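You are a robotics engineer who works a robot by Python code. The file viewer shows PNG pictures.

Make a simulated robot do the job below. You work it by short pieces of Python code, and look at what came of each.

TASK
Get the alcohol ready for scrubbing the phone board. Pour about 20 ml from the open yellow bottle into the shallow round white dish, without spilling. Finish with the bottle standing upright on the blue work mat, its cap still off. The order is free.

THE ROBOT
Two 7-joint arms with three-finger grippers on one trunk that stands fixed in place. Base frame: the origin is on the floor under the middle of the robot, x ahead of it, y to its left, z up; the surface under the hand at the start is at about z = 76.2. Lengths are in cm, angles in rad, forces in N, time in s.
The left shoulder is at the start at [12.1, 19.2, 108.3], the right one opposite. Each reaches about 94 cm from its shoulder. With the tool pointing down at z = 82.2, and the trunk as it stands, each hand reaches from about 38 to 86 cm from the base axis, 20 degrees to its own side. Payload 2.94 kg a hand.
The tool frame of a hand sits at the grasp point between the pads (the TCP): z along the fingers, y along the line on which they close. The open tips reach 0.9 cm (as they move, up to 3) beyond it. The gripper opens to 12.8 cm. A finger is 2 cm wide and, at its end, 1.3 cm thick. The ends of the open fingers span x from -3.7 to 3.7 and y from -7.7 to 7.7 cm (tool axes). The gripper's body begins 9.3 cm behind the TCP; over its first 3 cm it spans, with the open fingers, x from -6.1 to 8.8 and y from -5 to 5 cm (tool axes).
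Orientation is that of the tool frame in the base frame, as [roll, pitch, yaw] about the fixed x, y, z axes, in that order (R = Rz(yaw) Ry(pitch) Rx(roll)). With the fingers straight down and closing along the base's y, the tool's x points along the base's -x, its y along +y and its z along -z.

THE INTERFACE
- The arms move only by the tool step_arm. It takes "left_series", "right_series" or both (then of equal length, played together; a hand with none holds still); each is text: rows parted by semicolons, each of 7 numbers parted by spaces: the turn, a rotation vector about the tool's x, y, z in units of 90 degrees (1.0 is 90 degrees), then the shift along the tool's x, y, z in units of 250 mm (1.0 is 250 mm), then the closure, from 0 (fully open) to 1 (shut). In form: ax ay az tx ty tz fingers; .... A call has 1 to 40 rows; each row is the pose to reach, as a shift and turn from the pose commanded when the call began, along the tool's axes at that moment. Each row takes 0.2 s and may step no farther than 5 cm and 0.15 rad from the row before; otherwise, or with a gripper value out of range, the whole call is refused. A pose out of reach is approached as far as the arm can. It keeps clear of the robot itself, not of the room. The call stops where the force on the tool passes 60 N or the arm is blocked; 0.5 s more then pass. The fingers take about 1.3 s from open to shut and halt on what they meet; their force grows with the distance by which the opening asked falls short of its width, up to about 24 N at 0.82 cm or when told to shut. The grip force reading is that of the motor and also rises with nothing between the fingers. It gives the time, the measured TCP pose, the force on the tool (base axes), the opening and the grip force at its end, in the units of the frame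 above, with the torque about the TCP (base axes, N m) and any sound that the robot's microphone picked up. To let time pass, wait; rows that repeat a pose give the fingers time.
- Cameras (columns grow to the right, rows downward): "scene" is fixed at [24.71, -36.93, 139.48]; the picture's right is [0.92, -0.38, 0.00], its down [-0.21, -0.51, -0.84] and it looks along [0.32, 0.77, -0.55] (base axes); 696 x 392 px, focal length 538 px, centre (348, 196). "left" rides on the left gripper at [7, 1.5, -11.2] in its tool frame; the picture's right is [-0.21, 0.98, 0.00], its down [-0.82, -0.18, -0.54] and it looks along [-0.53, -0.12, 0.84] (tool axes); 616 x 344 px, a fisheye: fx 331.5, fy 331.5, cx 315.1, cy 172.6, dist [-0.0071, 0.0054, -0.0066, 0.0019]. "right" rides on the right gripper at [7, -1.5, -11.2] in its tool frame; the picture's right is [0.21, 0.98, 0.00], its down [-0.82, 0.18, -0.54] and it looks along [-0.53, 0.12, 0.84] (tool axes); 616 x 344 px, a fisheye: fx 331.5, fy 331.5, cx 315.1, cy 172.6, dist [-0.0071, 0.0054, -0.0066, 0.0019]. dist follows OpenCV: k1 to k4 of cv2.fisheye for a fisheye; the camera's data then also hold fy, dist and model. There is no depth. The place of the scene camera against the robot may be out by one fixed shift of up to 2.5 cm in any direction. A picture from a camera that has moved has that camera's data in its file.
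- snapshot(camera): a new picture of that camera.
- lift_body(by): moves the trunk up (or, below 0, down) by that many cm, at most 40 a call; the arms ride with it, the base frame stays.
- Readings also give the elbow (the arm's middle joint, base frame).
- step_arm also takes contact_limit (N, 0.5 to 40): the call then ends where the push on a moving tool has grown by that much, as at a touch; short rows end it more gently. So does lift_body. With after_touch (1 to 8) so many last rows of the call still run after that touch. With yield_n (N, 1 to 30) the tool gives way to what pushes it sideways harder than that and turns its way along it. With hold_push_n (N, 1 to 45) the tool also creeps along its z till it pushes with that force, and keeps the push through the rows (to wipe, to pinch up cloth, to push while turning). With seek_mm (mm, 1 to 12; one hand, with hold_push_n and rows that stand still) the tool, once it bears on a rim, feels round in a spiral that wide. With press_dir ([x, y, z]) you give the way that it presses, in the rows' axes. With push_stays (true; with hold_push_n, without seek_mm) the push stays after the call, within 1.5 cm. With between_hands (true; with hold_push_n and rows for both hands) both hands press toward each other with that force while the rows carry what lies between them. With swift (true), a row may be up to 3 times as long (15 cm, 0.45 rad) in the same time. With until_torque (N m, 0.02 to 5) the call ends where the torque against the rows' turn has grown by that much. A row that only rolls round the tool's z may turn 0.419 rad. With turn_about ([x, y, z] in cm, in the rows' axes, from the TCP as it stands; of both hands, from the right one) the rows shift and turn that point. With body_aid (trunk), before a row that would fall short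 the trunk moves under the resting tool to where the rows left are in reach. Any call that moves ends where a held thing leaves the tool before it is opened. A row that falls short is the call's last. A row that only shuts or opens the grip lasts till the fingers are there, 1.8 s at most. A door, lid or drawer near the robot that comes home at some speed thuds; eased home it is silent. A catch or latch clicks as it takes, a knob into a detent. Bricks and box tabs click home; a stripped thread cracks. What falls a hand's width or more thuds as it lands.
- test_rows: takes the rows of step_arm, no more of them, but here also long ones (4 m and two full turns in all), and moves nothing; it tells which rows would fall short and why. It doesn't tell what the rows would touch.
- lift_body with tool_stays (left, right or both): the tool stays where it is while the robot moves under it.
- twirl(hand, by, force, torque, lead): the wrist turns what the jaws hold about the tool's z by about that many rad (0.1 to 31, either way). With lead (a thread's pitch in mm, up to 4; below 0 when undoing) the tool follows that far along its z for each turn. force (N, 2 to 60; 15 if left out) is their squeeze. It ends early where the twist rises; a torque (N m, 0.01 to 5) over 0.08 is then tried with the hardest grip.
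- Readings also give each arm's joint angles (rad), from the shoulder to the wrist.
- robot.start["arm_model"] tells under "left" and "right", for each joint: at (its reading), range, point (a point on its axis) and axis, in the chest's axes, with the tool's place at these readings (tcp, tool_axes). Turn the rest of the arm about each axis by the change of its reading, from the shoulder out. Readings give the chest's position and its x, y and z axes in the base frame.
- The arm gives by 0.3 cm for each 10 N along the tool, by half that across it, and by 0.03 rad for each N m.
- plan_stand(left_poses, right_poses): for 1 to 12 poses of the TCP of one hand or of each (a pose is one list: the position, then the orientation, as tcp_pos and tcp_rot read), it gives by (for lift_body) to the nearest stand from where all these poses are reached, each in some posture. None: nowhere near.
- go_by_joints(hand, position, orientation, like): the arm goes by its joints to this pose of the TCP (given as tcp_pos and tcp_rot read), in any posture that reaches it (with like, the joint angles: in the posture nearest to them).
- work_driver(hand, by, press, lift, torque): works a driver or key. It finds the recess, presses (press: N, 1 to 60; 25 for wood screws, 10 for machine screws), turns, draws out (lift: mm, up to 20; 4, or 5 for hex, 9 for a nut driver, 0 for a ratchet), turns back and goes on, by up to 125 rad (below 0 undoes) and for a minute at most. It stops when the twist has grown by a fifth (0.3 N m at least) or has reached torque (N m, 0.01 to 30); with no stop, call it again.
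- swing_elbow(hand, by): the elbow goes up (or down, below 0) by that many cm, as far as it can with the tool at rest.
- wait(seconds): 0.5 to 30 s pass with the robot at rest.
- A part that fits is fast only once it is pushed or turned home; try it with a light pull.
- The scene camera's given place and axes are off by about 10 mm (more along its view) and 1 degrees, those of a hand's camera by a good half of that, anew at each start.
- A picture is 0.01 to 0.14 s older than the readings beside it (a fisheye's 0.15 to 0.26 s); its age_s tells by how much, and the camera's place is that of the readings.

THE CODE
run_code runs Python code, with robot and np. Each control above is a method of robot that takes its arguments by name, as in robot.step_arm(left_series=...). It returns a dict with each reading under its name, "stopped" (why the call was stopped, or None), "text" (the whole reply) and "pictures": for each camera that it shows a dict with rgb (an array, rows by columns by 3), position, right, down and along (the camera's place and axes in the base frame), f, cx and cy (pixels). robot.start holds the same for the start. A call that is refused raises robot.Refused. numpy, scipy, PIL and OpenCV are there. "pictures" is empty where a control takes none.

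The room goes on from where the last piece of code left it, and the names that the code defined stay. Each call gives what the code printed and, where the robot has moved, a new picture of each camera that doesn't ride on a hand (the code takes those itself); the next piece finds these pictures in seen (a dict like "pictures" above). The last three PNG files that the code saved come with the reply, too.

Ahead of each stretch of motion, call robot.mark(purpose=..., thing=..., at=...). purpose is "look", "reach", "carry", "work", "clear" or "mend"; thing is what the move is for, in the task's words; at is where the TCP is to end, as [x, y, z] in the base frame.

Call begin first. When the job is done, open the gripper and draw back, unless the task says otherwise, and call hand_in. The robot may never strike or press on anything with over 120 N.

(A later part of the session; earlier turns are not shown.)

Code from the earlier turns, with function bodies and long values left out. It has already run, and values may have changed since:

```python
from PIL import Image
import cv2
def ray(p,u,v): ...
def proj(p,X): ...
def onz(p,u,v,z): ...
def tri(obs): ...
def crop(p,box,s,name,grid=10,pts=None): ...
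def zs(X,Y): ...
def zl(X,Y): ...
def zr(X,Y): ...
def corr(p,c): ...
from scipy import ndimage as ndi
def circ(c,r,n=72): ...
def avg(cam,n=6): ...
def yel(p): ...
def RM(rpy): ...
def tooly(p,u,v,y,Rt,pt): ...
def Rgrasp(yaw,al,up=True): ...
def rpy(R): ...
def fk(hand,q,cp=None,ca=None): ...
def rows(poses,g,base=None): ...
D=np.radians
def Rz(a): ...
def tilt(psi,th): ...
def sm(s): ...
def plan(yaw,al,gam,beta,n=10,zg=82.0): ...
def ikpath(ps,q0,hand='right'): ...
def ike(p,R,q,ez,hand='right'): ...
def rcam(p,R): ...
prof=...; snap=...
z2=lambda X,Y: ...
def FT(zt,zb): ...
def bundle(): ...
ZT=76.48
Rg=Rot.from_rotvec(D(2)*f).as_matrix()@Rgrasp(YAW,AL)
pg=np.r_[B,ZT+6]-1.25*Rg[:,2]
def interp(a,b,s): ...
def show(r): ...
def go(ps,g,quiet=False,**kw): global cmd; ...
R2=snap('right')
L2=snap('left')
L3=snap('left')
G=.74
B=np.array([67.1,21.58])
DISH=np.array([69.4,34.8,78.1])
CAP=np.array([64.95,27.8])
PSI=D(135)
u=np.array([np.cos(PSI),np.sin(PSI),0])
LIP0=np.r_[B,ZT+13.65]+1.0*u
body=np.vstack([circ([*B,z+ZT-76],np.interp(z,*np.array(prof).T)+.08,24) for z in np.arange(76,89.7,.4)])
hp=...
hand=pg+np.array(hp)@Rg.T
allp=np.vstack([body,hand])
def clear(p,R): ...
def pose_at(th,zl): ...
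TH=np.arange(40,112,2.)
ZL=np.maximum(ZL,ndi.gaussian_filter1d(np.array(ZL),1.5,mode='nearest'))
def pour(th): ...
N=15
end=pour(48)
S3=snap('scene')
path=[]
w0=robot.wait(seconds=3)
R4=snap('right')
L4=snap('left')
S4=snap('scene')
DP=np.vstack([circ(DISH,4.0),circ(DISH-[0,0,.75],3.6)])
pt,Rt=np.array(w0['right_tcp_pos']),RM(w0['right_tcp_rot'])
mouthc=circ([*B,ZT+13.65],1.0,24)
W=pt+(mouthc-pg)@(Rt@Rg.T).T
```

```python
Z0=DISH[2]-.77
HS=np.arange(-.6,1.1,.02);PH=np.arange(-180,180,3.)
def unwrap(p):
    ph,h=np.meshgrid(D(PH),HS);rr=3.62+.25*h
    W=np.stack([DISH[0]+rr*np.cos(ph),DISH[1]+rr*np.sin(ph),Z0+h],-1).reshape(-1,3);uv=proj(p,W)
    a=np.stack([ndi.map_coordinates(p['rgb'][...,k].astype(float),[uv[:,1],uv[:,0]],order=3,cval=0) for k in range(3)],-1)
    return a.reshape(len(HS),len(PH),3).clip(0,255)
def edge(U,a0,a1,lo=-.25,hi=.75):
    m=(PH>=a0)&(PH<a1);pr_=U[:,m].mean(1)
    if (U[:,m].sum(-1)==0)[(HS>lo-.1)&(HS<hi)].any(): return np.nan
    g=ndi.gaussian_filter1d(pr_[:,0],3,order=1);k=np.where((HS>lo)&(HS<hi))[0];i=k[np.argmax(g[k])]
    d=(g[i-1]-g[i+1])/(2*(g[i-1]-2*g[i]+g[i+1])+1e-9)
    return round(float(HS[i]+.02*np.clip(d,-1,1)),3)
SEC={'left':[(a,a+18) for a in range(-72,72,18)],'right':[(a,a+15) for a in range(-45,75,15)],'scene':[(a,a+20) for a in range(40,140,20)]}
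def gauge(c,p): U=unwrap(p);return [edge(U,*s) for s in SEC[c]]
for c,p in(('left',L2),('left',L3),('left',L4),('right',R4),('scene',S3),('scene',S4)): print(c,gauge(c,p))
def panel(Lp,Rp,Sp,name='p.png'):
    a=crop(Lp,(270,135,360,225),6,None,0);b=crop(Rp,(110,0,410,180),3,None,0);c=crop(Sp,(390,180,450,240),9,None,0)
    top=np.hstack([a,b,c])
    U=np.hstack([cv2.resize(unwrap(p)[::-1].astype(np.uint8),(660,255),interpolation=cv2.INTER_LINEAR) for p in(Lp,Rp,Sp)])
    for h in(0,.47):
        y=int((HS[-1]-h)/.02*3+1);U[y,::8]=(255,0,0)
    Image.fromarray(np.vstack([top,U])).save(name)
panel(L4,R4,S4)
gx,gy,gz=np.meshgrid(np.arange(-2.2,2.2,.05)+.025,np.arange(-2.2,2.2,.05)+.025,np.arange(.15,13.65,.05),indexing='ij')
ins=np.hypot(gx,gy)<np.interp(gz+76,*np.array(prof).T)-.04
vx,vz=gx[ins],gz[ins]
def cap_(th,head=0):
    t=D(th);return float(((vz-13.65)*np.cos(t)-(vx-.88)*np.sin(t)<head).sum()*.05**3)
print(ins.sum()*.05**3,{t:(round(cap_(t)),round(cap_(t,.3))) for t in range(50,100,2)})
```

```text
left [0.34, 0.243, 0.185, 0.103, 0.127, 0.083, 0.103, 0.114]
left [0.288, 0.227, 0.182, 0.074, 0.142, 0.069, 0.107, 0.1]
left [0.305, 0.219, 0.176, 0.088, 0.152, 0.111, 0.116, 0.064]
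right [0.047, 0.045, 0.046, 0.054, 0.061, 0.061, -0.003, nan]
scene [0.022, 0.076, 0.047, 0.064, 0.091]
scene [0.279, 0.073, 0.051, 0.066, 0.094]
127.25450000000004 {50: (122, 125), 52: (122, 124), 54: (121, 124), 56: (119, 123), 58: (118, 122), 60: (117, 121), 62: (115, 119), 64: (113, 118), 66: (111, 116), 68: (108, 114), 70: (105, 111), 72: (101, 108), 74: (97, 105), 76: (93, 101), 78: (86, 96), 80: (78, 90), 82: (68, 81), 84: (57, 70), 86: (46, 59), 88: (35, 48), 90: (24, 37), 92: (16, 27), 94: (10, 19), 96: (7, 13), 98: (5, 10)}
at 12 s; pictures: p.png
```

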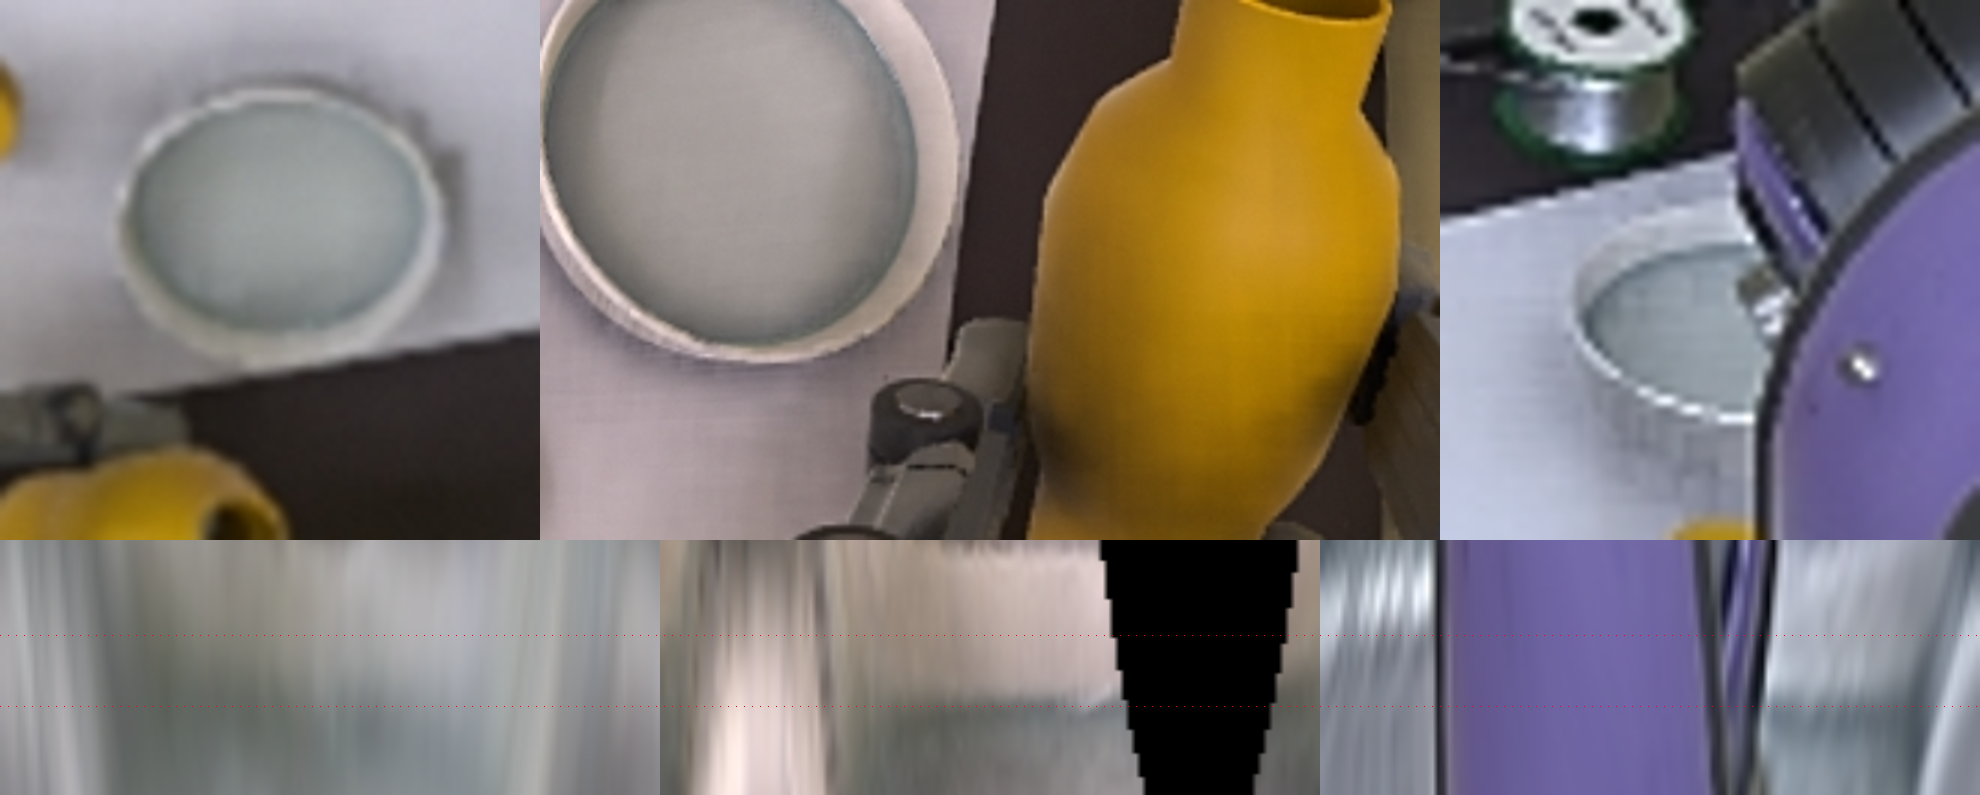

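```python
th_now=48.;LOG=[]
def look(tag=''):
    Lp,Rp,Sp=snap('left'),snap('right'),snap('scene');LOG.append((th_now,Lp,Rp,Sp))
    for c,p in(('left',Lp),('right',Rp),('scene',Sp)): print(tag,th_now,c,gauge(c,p))
    return Lp,Rp,Sp
def tiltto(th,rate=2.5):
    global th_now
    n=max(1,int(np.ceil(abs(th-th_now)/rate)))
    robot.mark(purpose='work',thing='open yellow bottle',at=pour(th)[0].round(1).tolist())
    r=go([pour(t) for t in np.linspace(th_now,th,n+1)[1:]],G,quiet=True);th_now=th
    Q=RM(r['right_tcp_rot'])@Rg.T
    print('t',r['t'],r['stopped'],'tilt',np.degrees(np.arccos(Q[2,2])).round(2),'lip',(np.array(r['right_tcp_pos'])+Q@(LIP0-pg)).round(2),r['right_ft_force'],r['right_elbow'],[l for l in r['text'].split('\n') if 'sound' in l or 'hear' in l])
    return r
r=tiltto(62);panel(*look())
```

```text
t 14.0 None tilt 62.17 lip [70.05 34.19 84.43] [0.4, 0.1, 0.1] [47.93, -15.01, 102.11] []
 62 left [0.299, 0.223, 0.159, 0.044, 0.14, 0.13, 0.138, 0.092]
 62 right [0.397, 0.274, 0.182, 0.107, nan, nan, nan, nan]
 62 scene [-0.26, -0.26, 0.373, 0.094, 0.76]
at 14 s; pictures: scene, p.png
```

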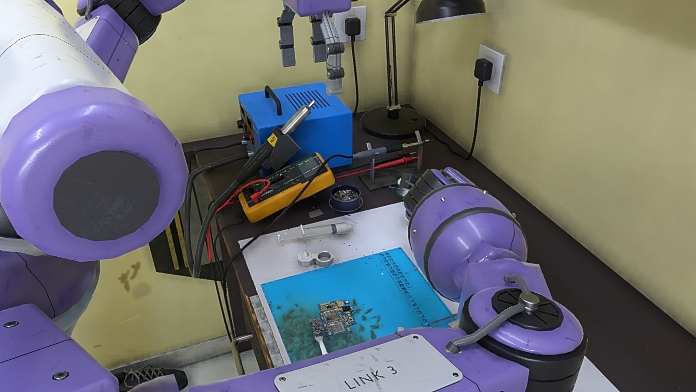

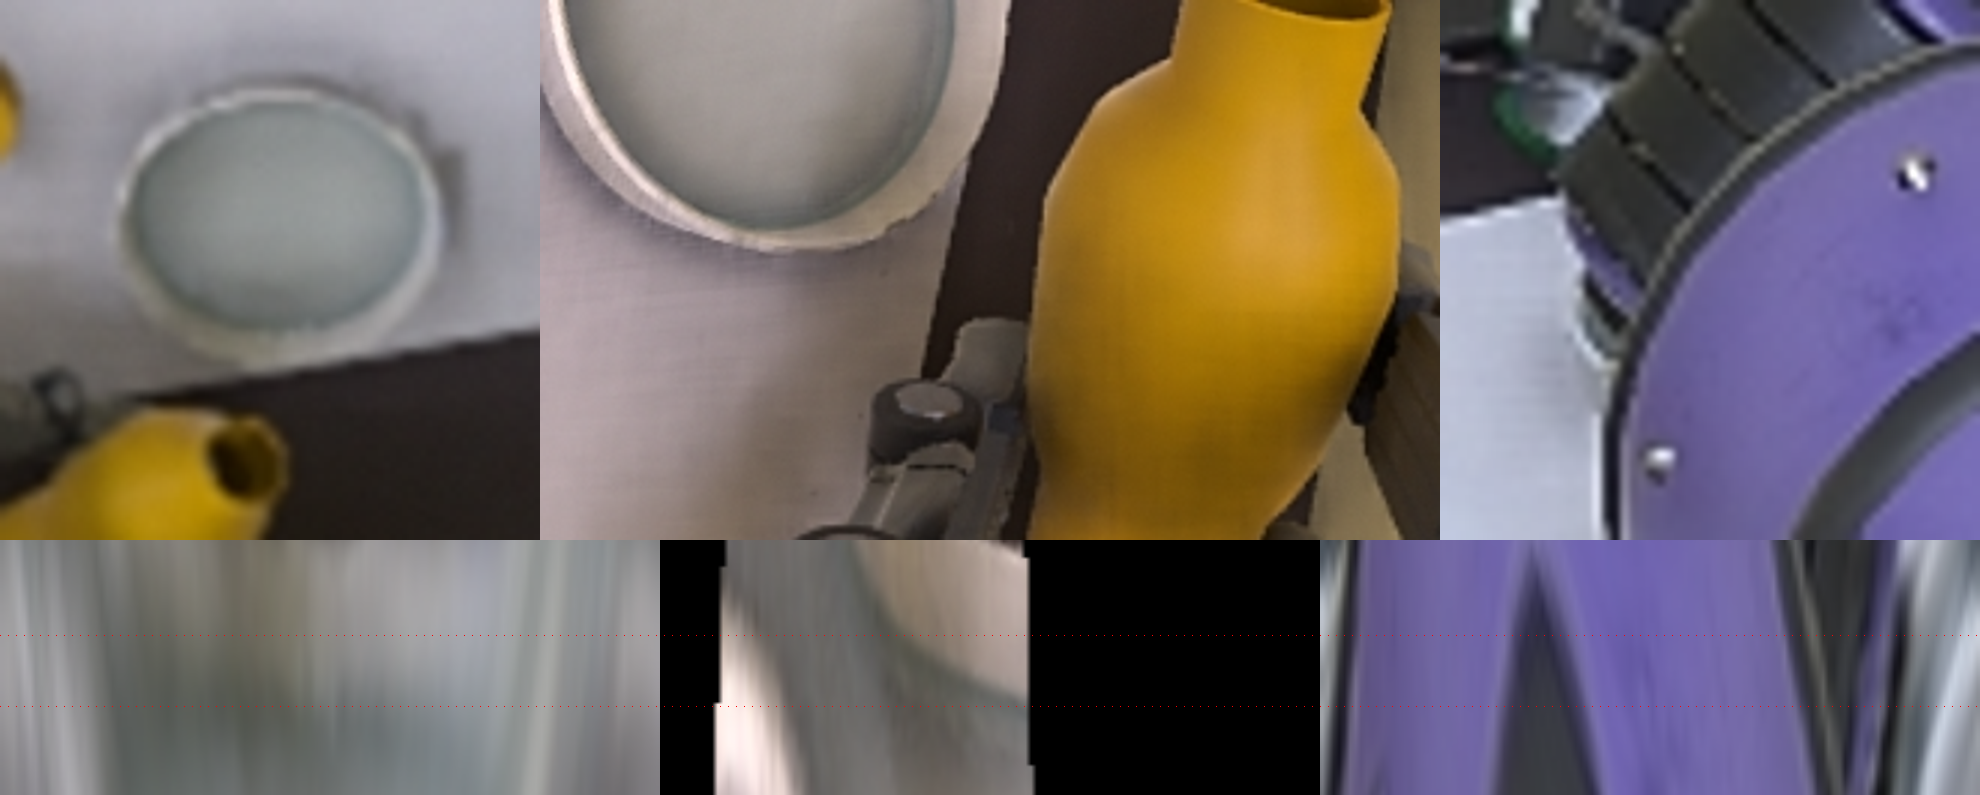

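```python
import time
look('rest')
r=tiltto(69,1.75);time.sleep(.5);panel(*look())
```

```text
rest 62 left [0.296, 0.223, 0.163, 0.043, 0.141, 0.128, 0.107, 0.103]
rest 62 right [0.397, 0.275, 0.181, 0.105, nan, nan, nan, nan]
rest 62 scene [-0.218, -0.26, 0.365, 0.097, 0.76]
t 15.2 None tilt 68.96 lip [69.86 34.31 83.41] [0.3, 0.0, -0.8] [47.71, -14.51, 102.39] []
 69 left [0.316, 0.208, 0.165, 0.042, 0.143, 0.111, 0.1, 0.099]
 69 right [0.065, 0.07, 0.07, nan, nan, nan, nan, nan]
 69 scene [0.384, 0.667, 0.76, 0.346, 0.1]
at 16 s; pictures: scene, p.png
```

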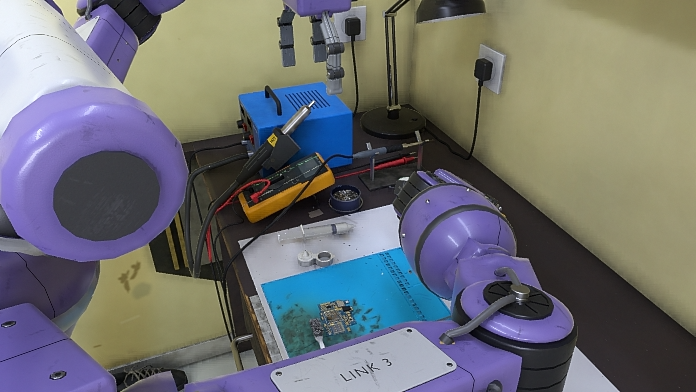

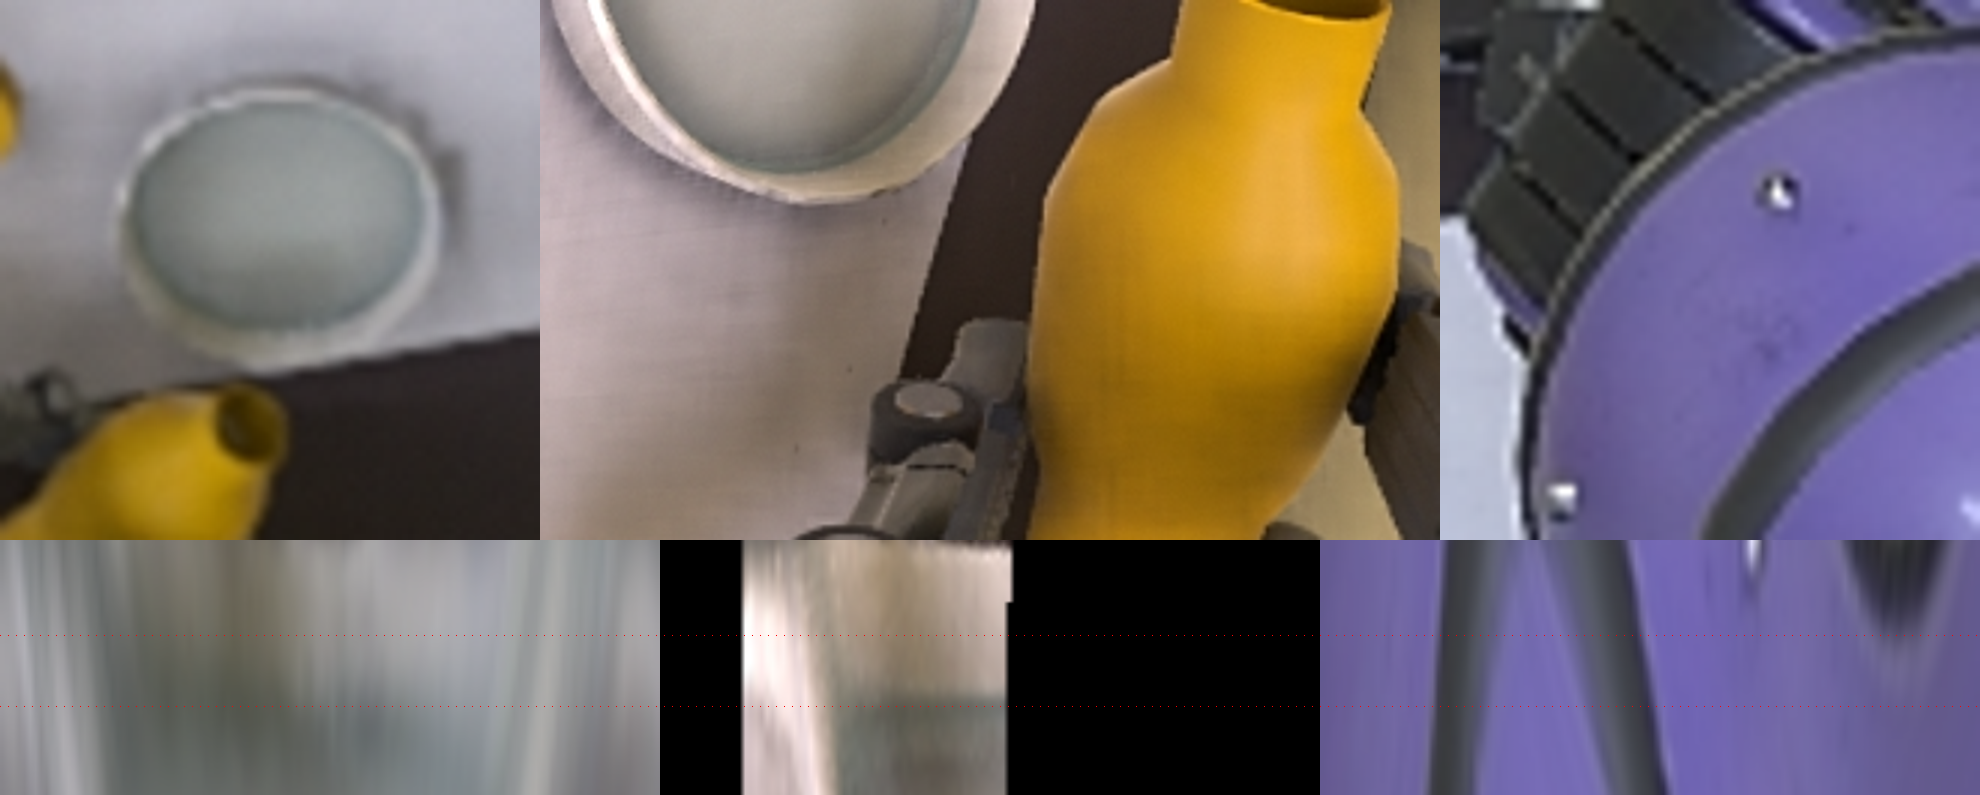

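```python
SEC['right']=[(a,a+12) for a in range(-72,0,12)];SEC['scene']=[]
print(gauge('right',LOG[-1][2]))
r=tiltto(73,1.4);time.sleep(.5);panel(*look())
```

```text
[0.081, 0.079, 0.068, 0.062, 0.073, 0.07]
t 16.9 None tilt 73.15 lip [69.92 34.28 82.75] [-0.2, -0.7, -0.6] [47.86, -13.77, 102.34] []
 73 left [0.299, 0.172, 0.156, 0.028, 0.141, 0.113, 0.086, 0.047]
 73 right [0.044, 0.04, 0.039, 0.035, 0.039, 0.04]
 73 scene []
at 17 s; pictures: scene, p.png
```

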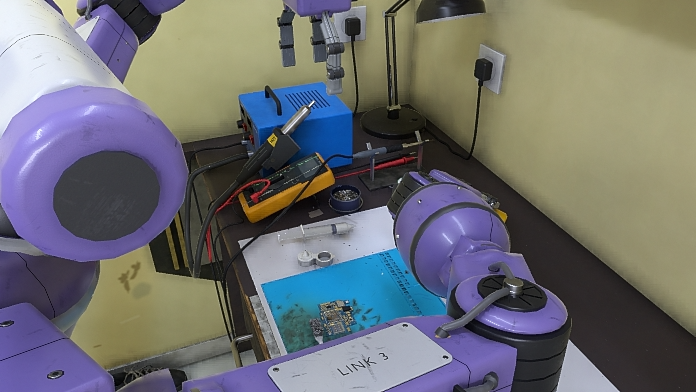

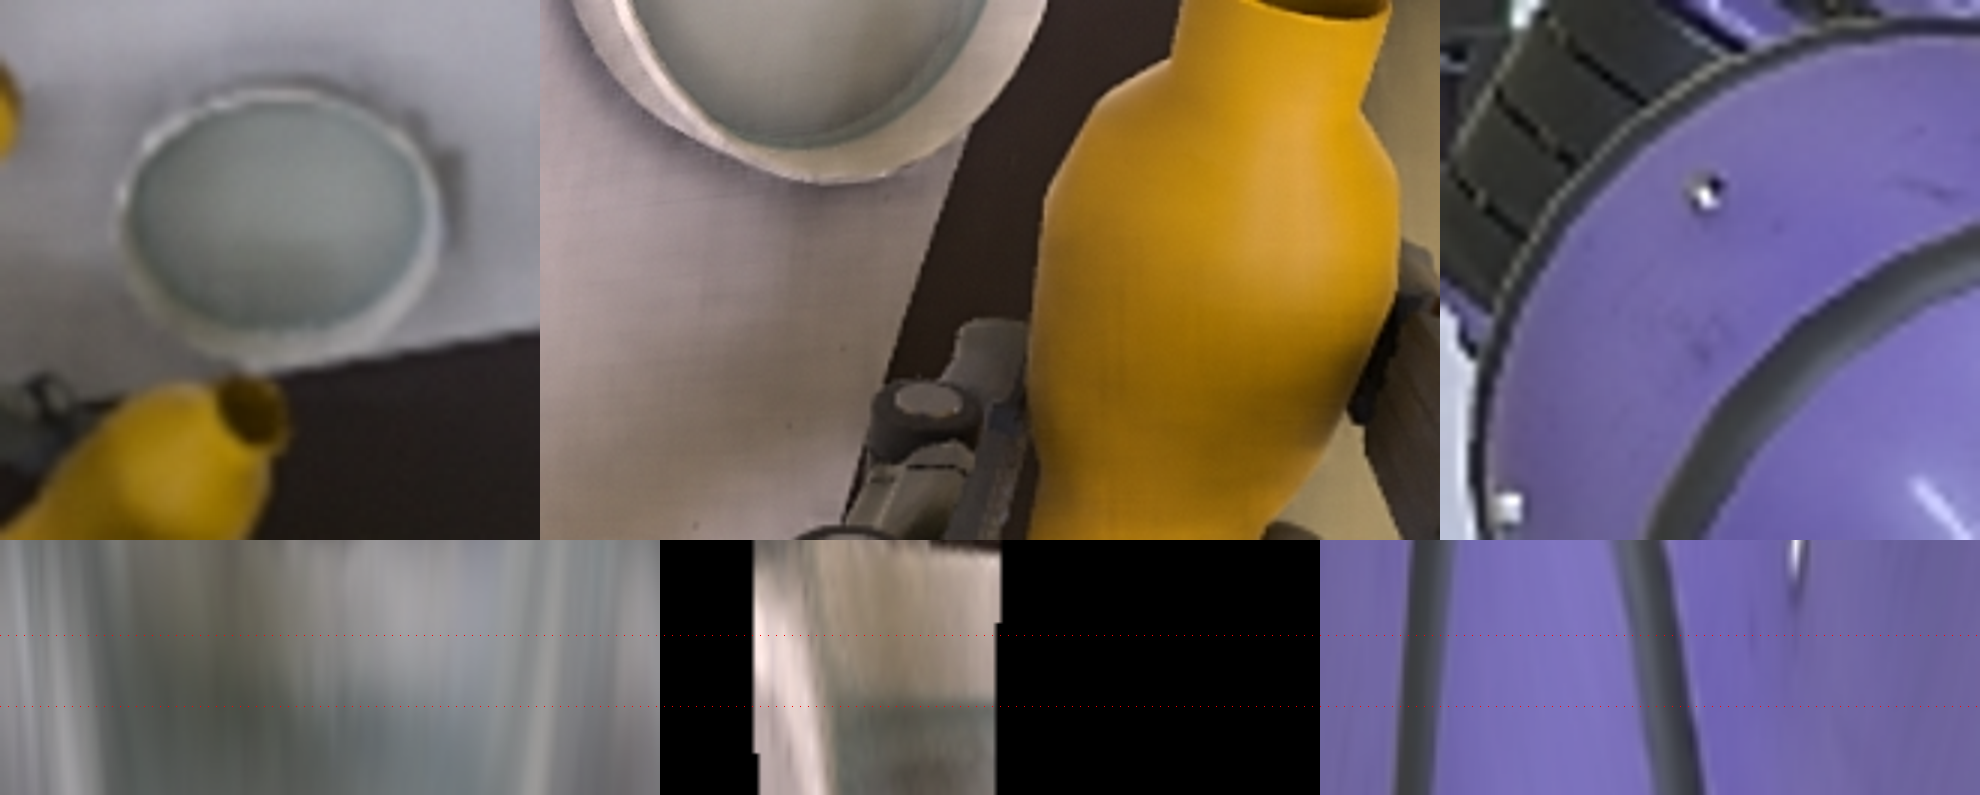

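```python
r=tiltto(76,1.);time.sleep(.5);panel(*look())
```

```text
t 18.3 None tilt 75.85 lip [69.91 34.29 82.27] [-0.2, -0.2, -0.4] [48.22, -12.96, 102.46] []
 76 left [0.306, 0.205, 0.177, 0.044, 0.14, 0.105, 0.112, 0.075]
 76 right [0.04, 0.043, 0.047, 0.045, 0.051, nan]
 76 scene []
at 19 s; pictures: scene, p.png
```

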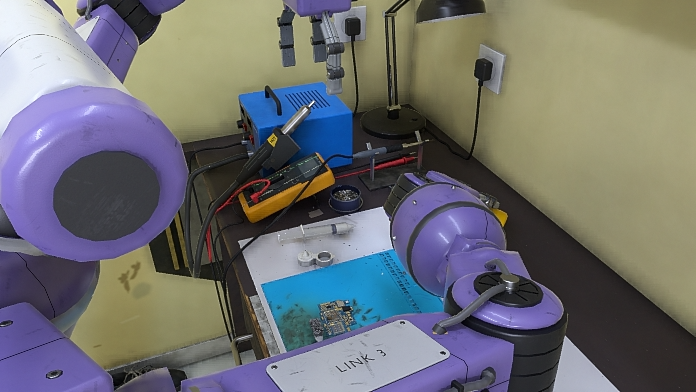

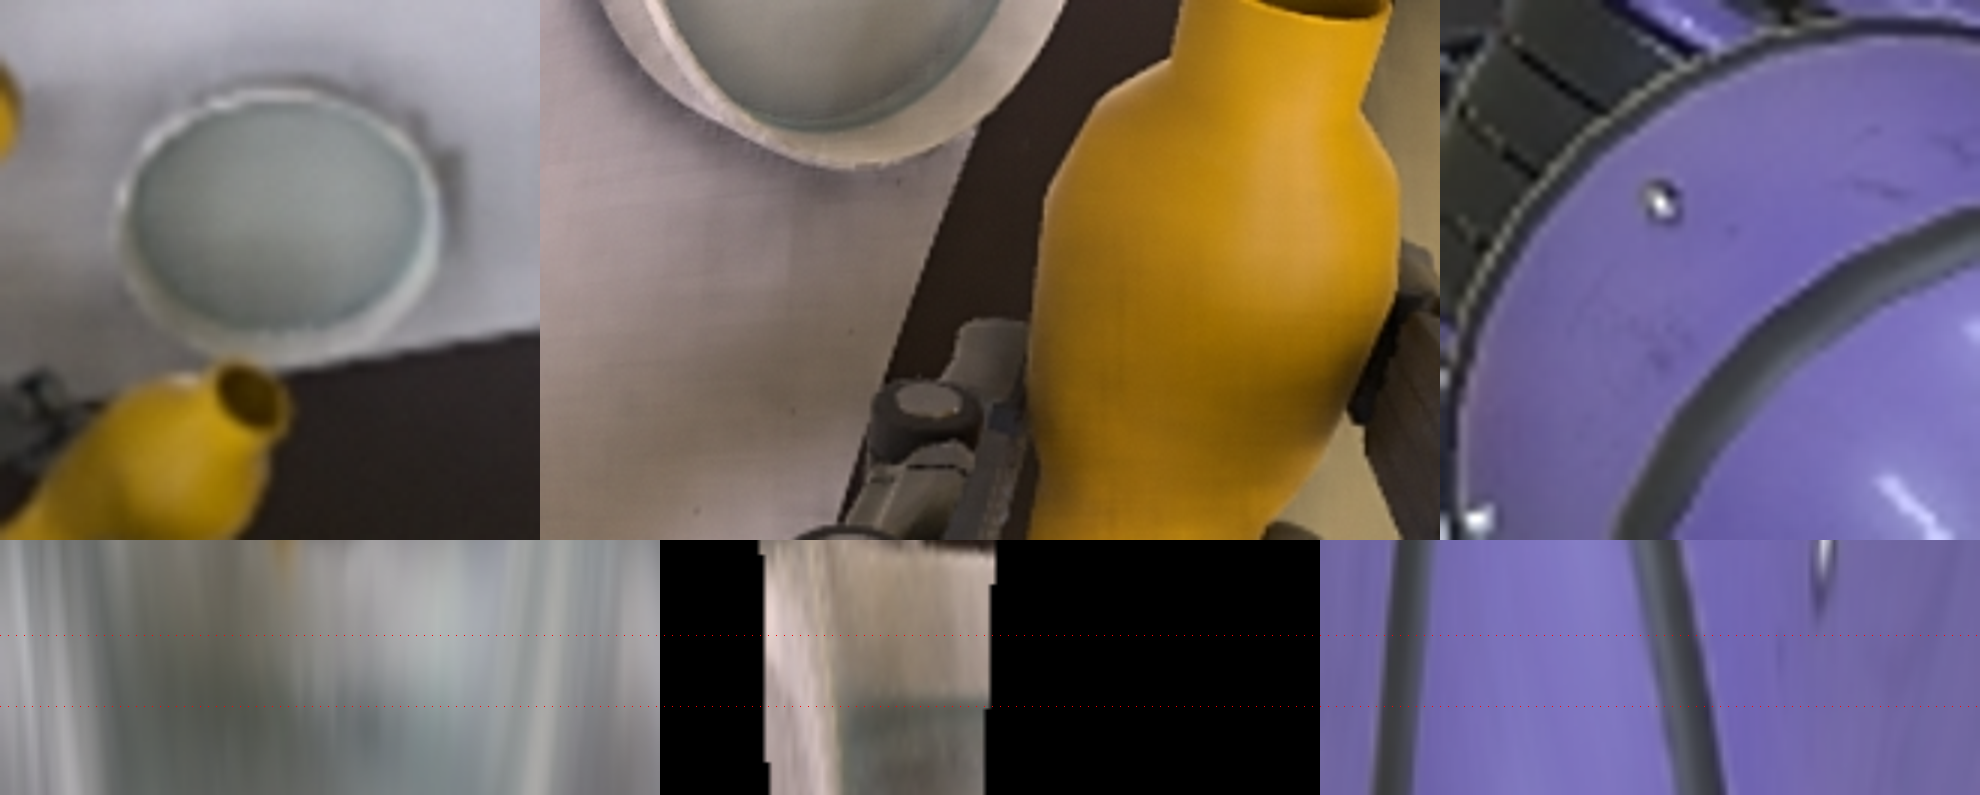

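```python
r=tiltto(78.5,1.);time.sleep(.5);panel(*look())
```

```text
t 19.7 None tilt 78.6 lip [69.98 34.15 81.9 ] [0.1, 0.0, -0.9] [47.8, -12.98, 103.15] []
 78.5 left [0.325, 0.23, 0.175, 0.067, 0.135, 0.068, 0.092, 0.059]
 78.5 right [-0.014, 0.023, 0.038, 0.052, 0.064, nan]
 78.5 scene []
at 20 s; pictures: scene, p.png
```

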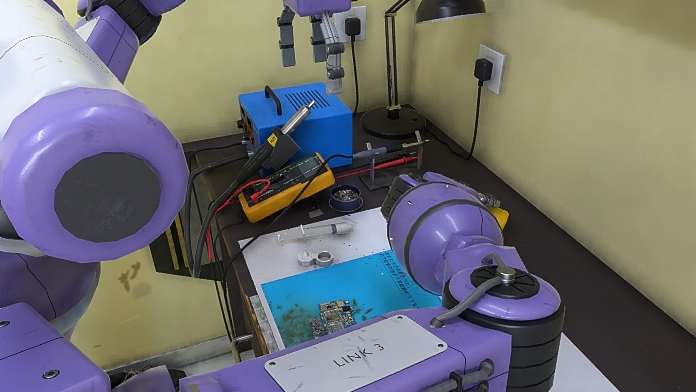

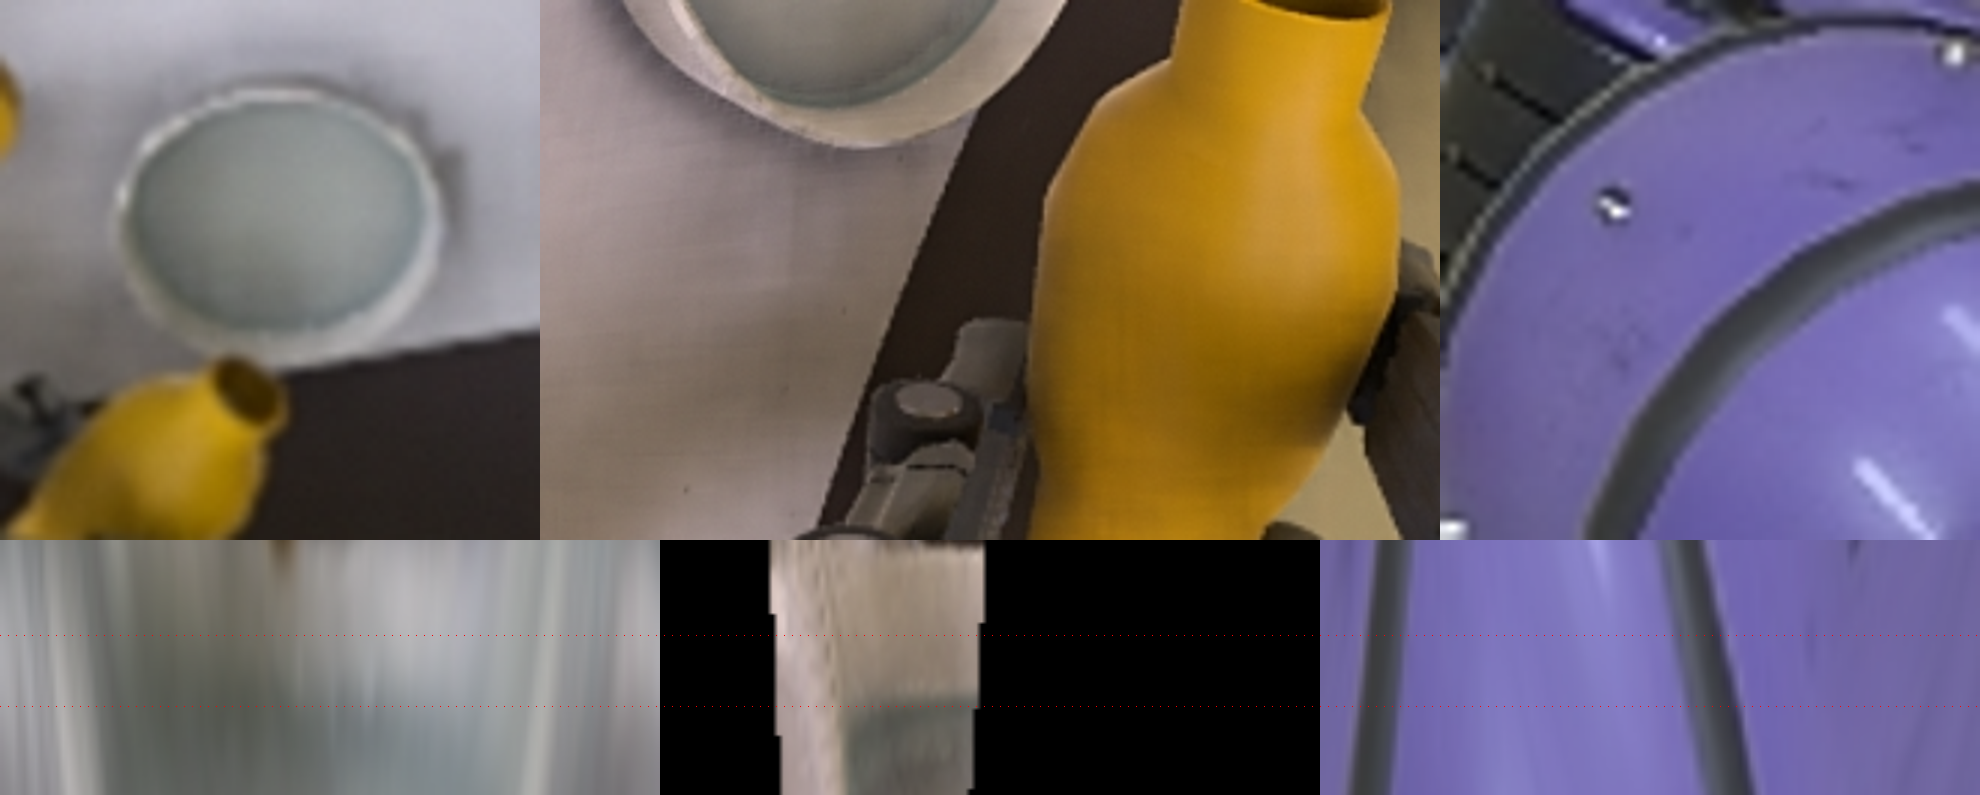

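```python
r=tiltto(80.5,1.);time.sleep(.5);panel(*look())
```

```text
t 20.9 None tilt 80.36 lip [69.99 34.14 81.65] [-0.2, -0.3, -1.0] [47.72, -12.59, 103.37] []
 80.5 left [0.333, 0.247, 0.211, 0.054, 0.149, 0.077, 0.106, 0.047]
 80.5 right [0.096, 0.03, 0.003, -0.005, nan, nan]
 80.5 scene []
at 21 s; pictures: scene, p.png
```

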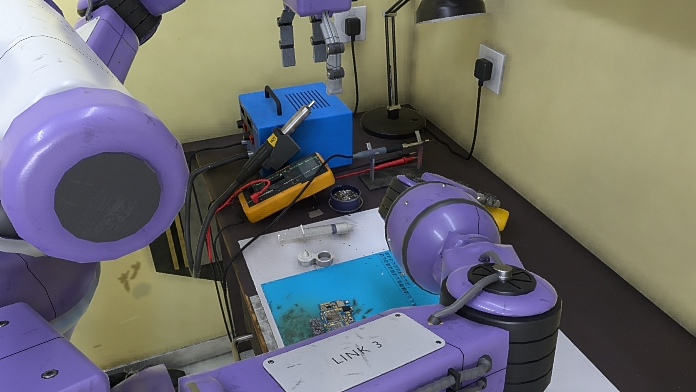

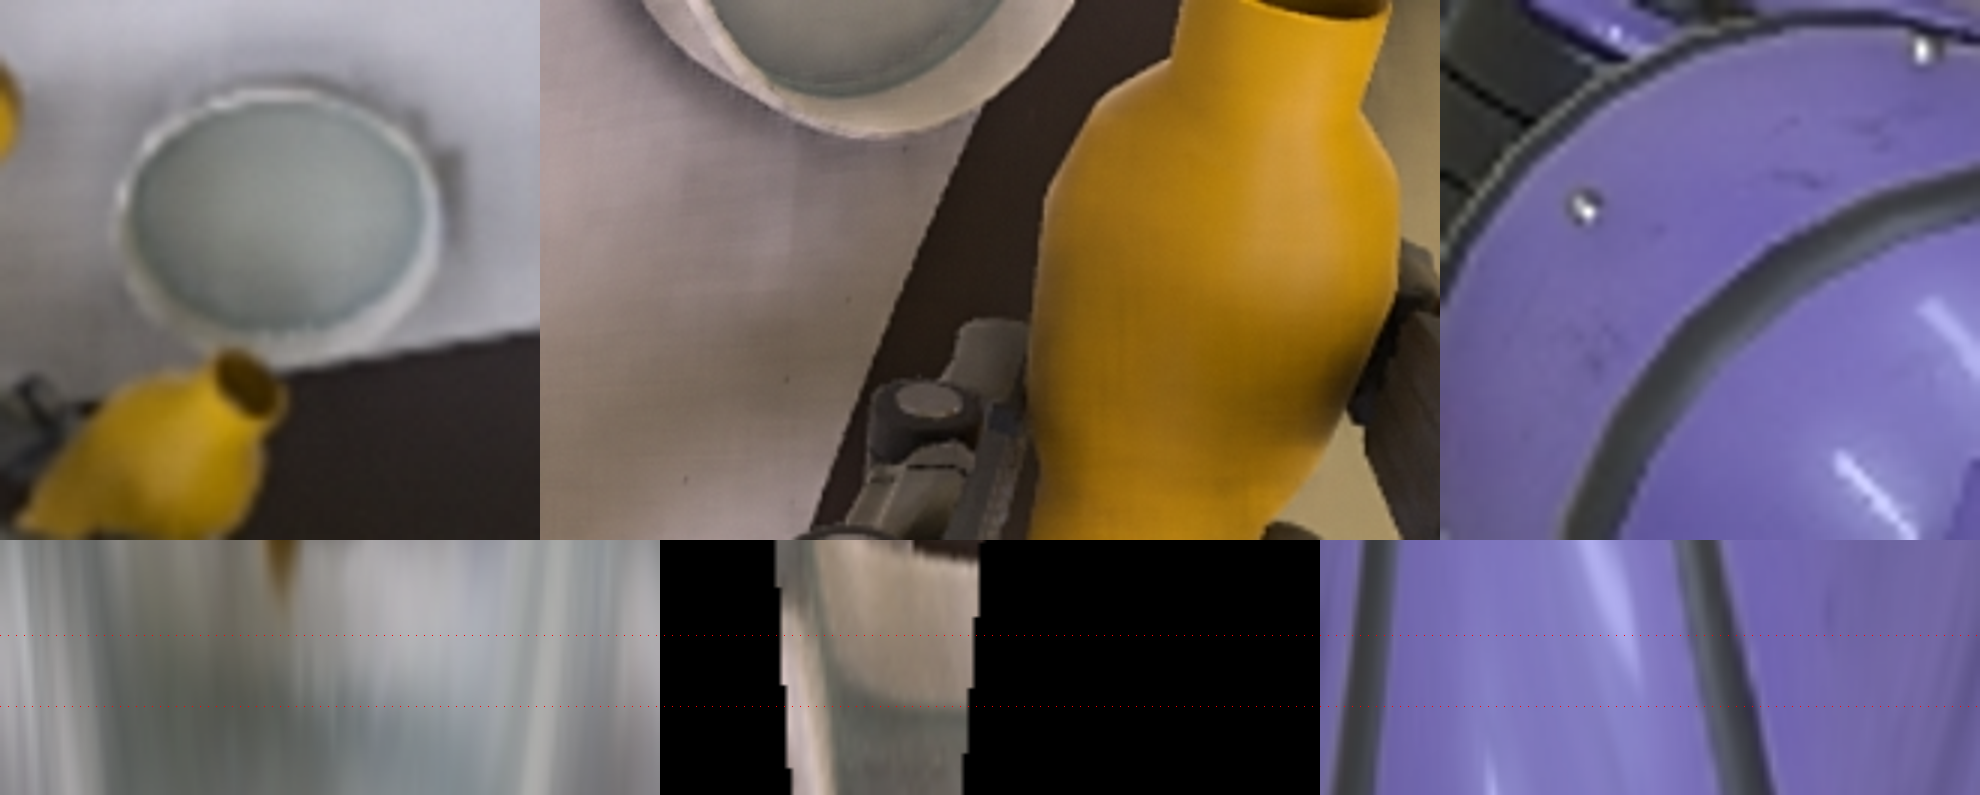

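```python
r=tiltto(82.5,1.);time.sleep(.5);panel(*look())
```

```text
t 22.0 None tilt 82.41 lip [69.79 34.12 81.54] [-0.1, -0.5, -0.9] [48.12, -12.36, 103.2] []
 82.5 left [0.31, 0.25, 0.175, 0.063, 0.121, 0.053, 0.113, 0.059]
 82.5 right [0.334, 0.239, 0.19, 0.162, nan, nan]
 82.5 scene []
at 23 s; pictures: scene, p.png
```

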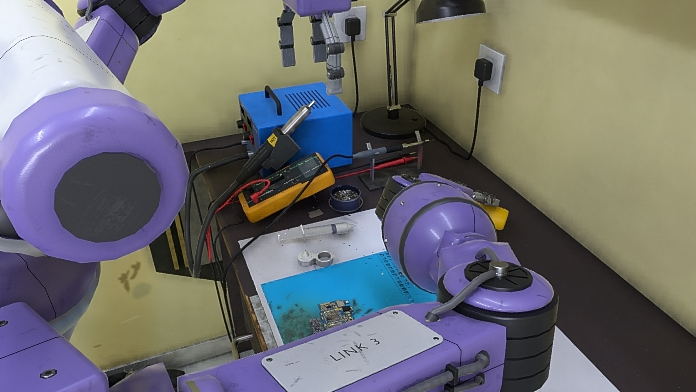

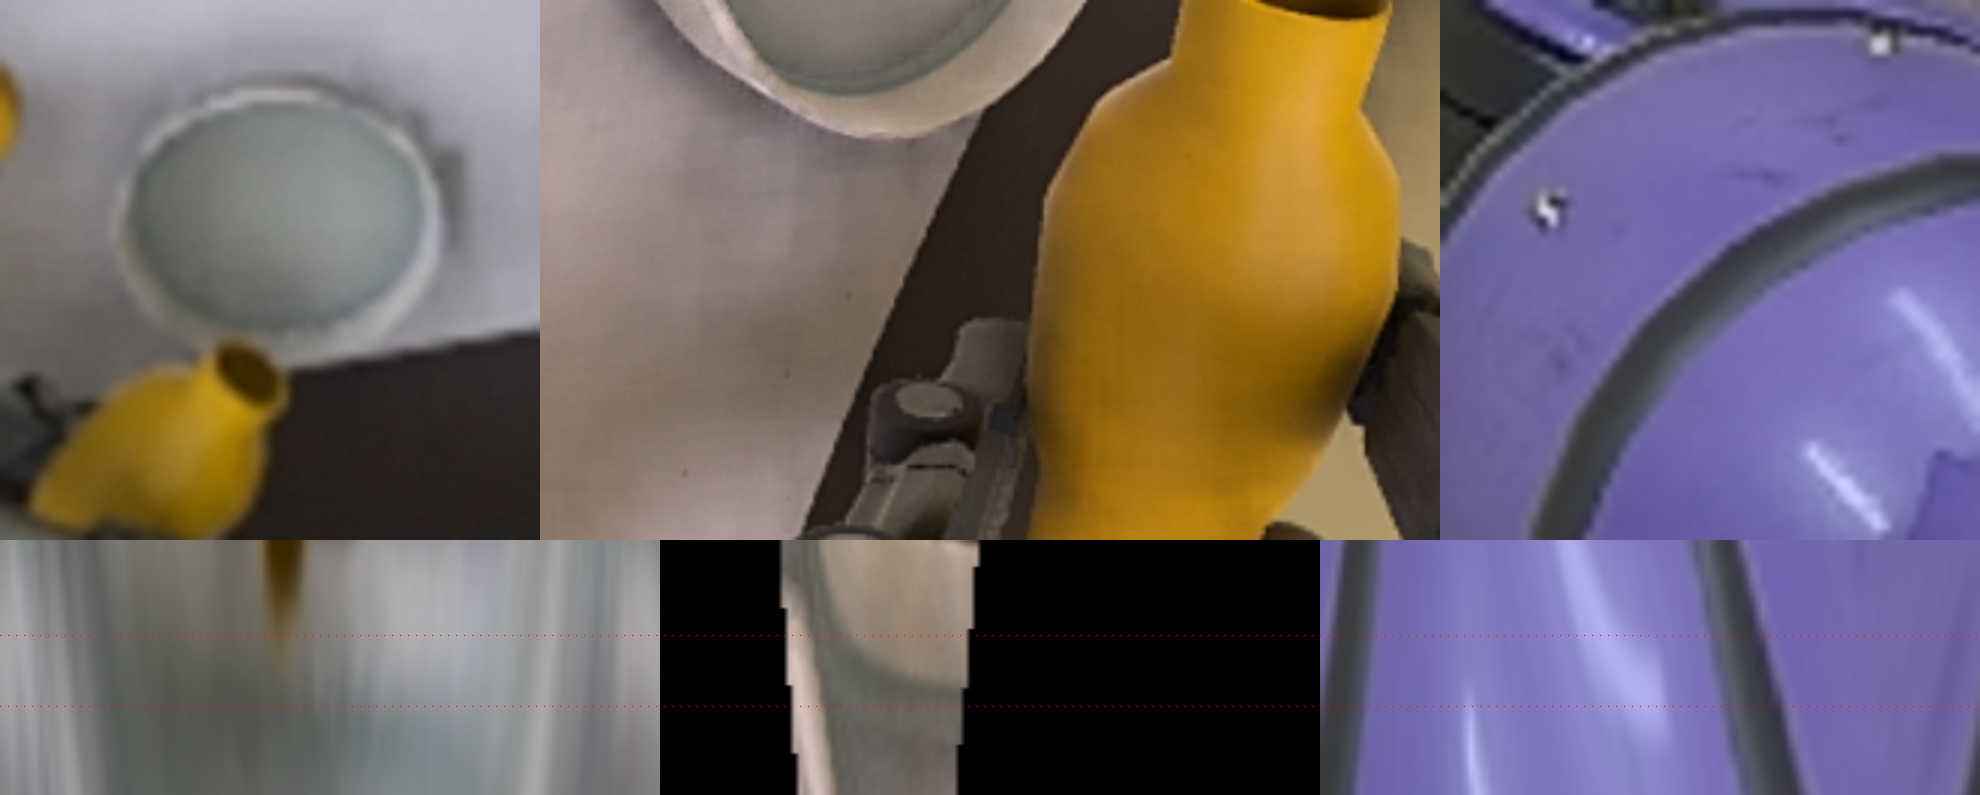

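```python
HS=np.arange(-.6,1.6,.02)
def panel(Lp,Rp,Sp=None,name='p.png'):
    a=crop(Lp,(270,135,360,225),7,None,0);b=crop(Rp,(130,0,340,126),5,None,0)
    top=np.hstack([a,b])
    U=np.hstack([cv2.resize(unwrap(p)[::-1].astype(np.uint8),(840,3*len(HS)),interpolation=cv2.INTER_LINEAR) for p in(Lp,Rp)])
    for h in(0.05,.52):
        y=int((HS[-1]-h)/.02*3+1);U[y,::8]=(255,0,0)
    Image.fromarray(np.vstack([top,U])).save(name)
def free(p,secs=((-57,-48),(-48,-39),(-39,-30),(-30,-24))):
    U=unwrap(p);V=np.where(U>0,256-U,0)
    return [round(edge(V,*s,lo=.8,hi=1.5)-edge(U,*s,hi=.85),3) for s in secs]
for l in LOG: print(l[0],free(l[2]))
def look(tag=''):
    Rp,Lp=snap('right'),snap('left');LOG.append((th_now,Lp,Rp,None))
    print(tag,th_now,'left',gauge('left',Lp)[3:],'right',gauge('right',Rp)[1:4],'free',free(Rp))
    return Lp,Rp
r=tiltto(84.5,1.);time.sleep(.7);panel(*look())
```

```text
62 [0.918, 1.025, 1.128, 1.089]
62 [0.926, 1.023, 1.129, 1.081]
69 [1.08, 1.018, 1.286, 1.039]
73 [1.018, 1.018, 1.051, 1.017]
76 [1.01, 1.261, 1.025, 1.005]
78.5 [1.012, 1.016, 1.03, 1.01]
80.5 [1.013, 1.051, 1.012, 1.003]
82.5 [0.994, 1.009, 0.987, 0.983]
t 23.2 None tilt 84.35 lip [69.85 34.18 81.12] [0.3, -0.4, -1.0] [47.69, -12.19, 102.86] []
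 84.5 left [0.076, 0.121, 0.087, 0.124, 0.096] right [0.22, 0.186, 0.157] free [1.014, 1.005, 0.997, 0.974]
at 24 s; pictures: scene, p.png
```

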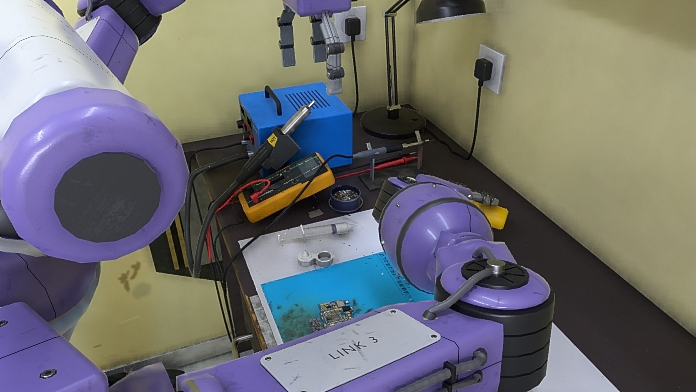

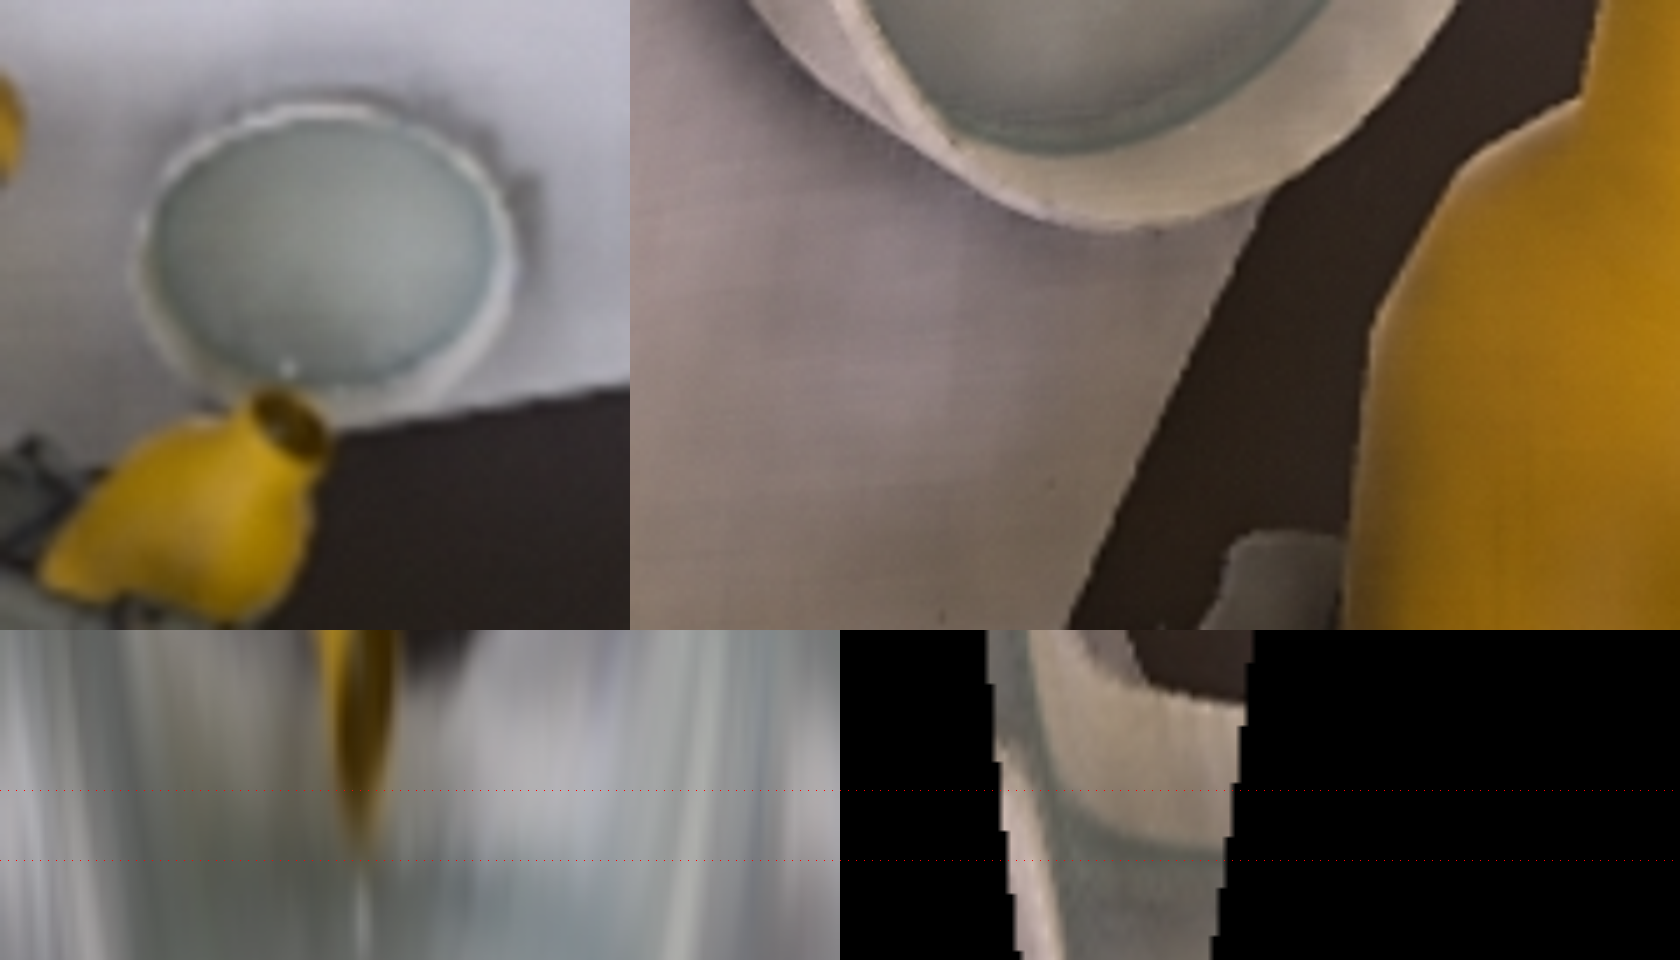

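```python
print(robot.snapshot(camera='left').get('t'))
panel(*look())
```

```text
None
 84.5 left [0.167, 0.107, 0.077, 0.13, 0.072] right [0.232, 0.192, 0.164] free [1.016, 0.998, 0.99, 0.97]
at 24 s; pictures: p.png
```

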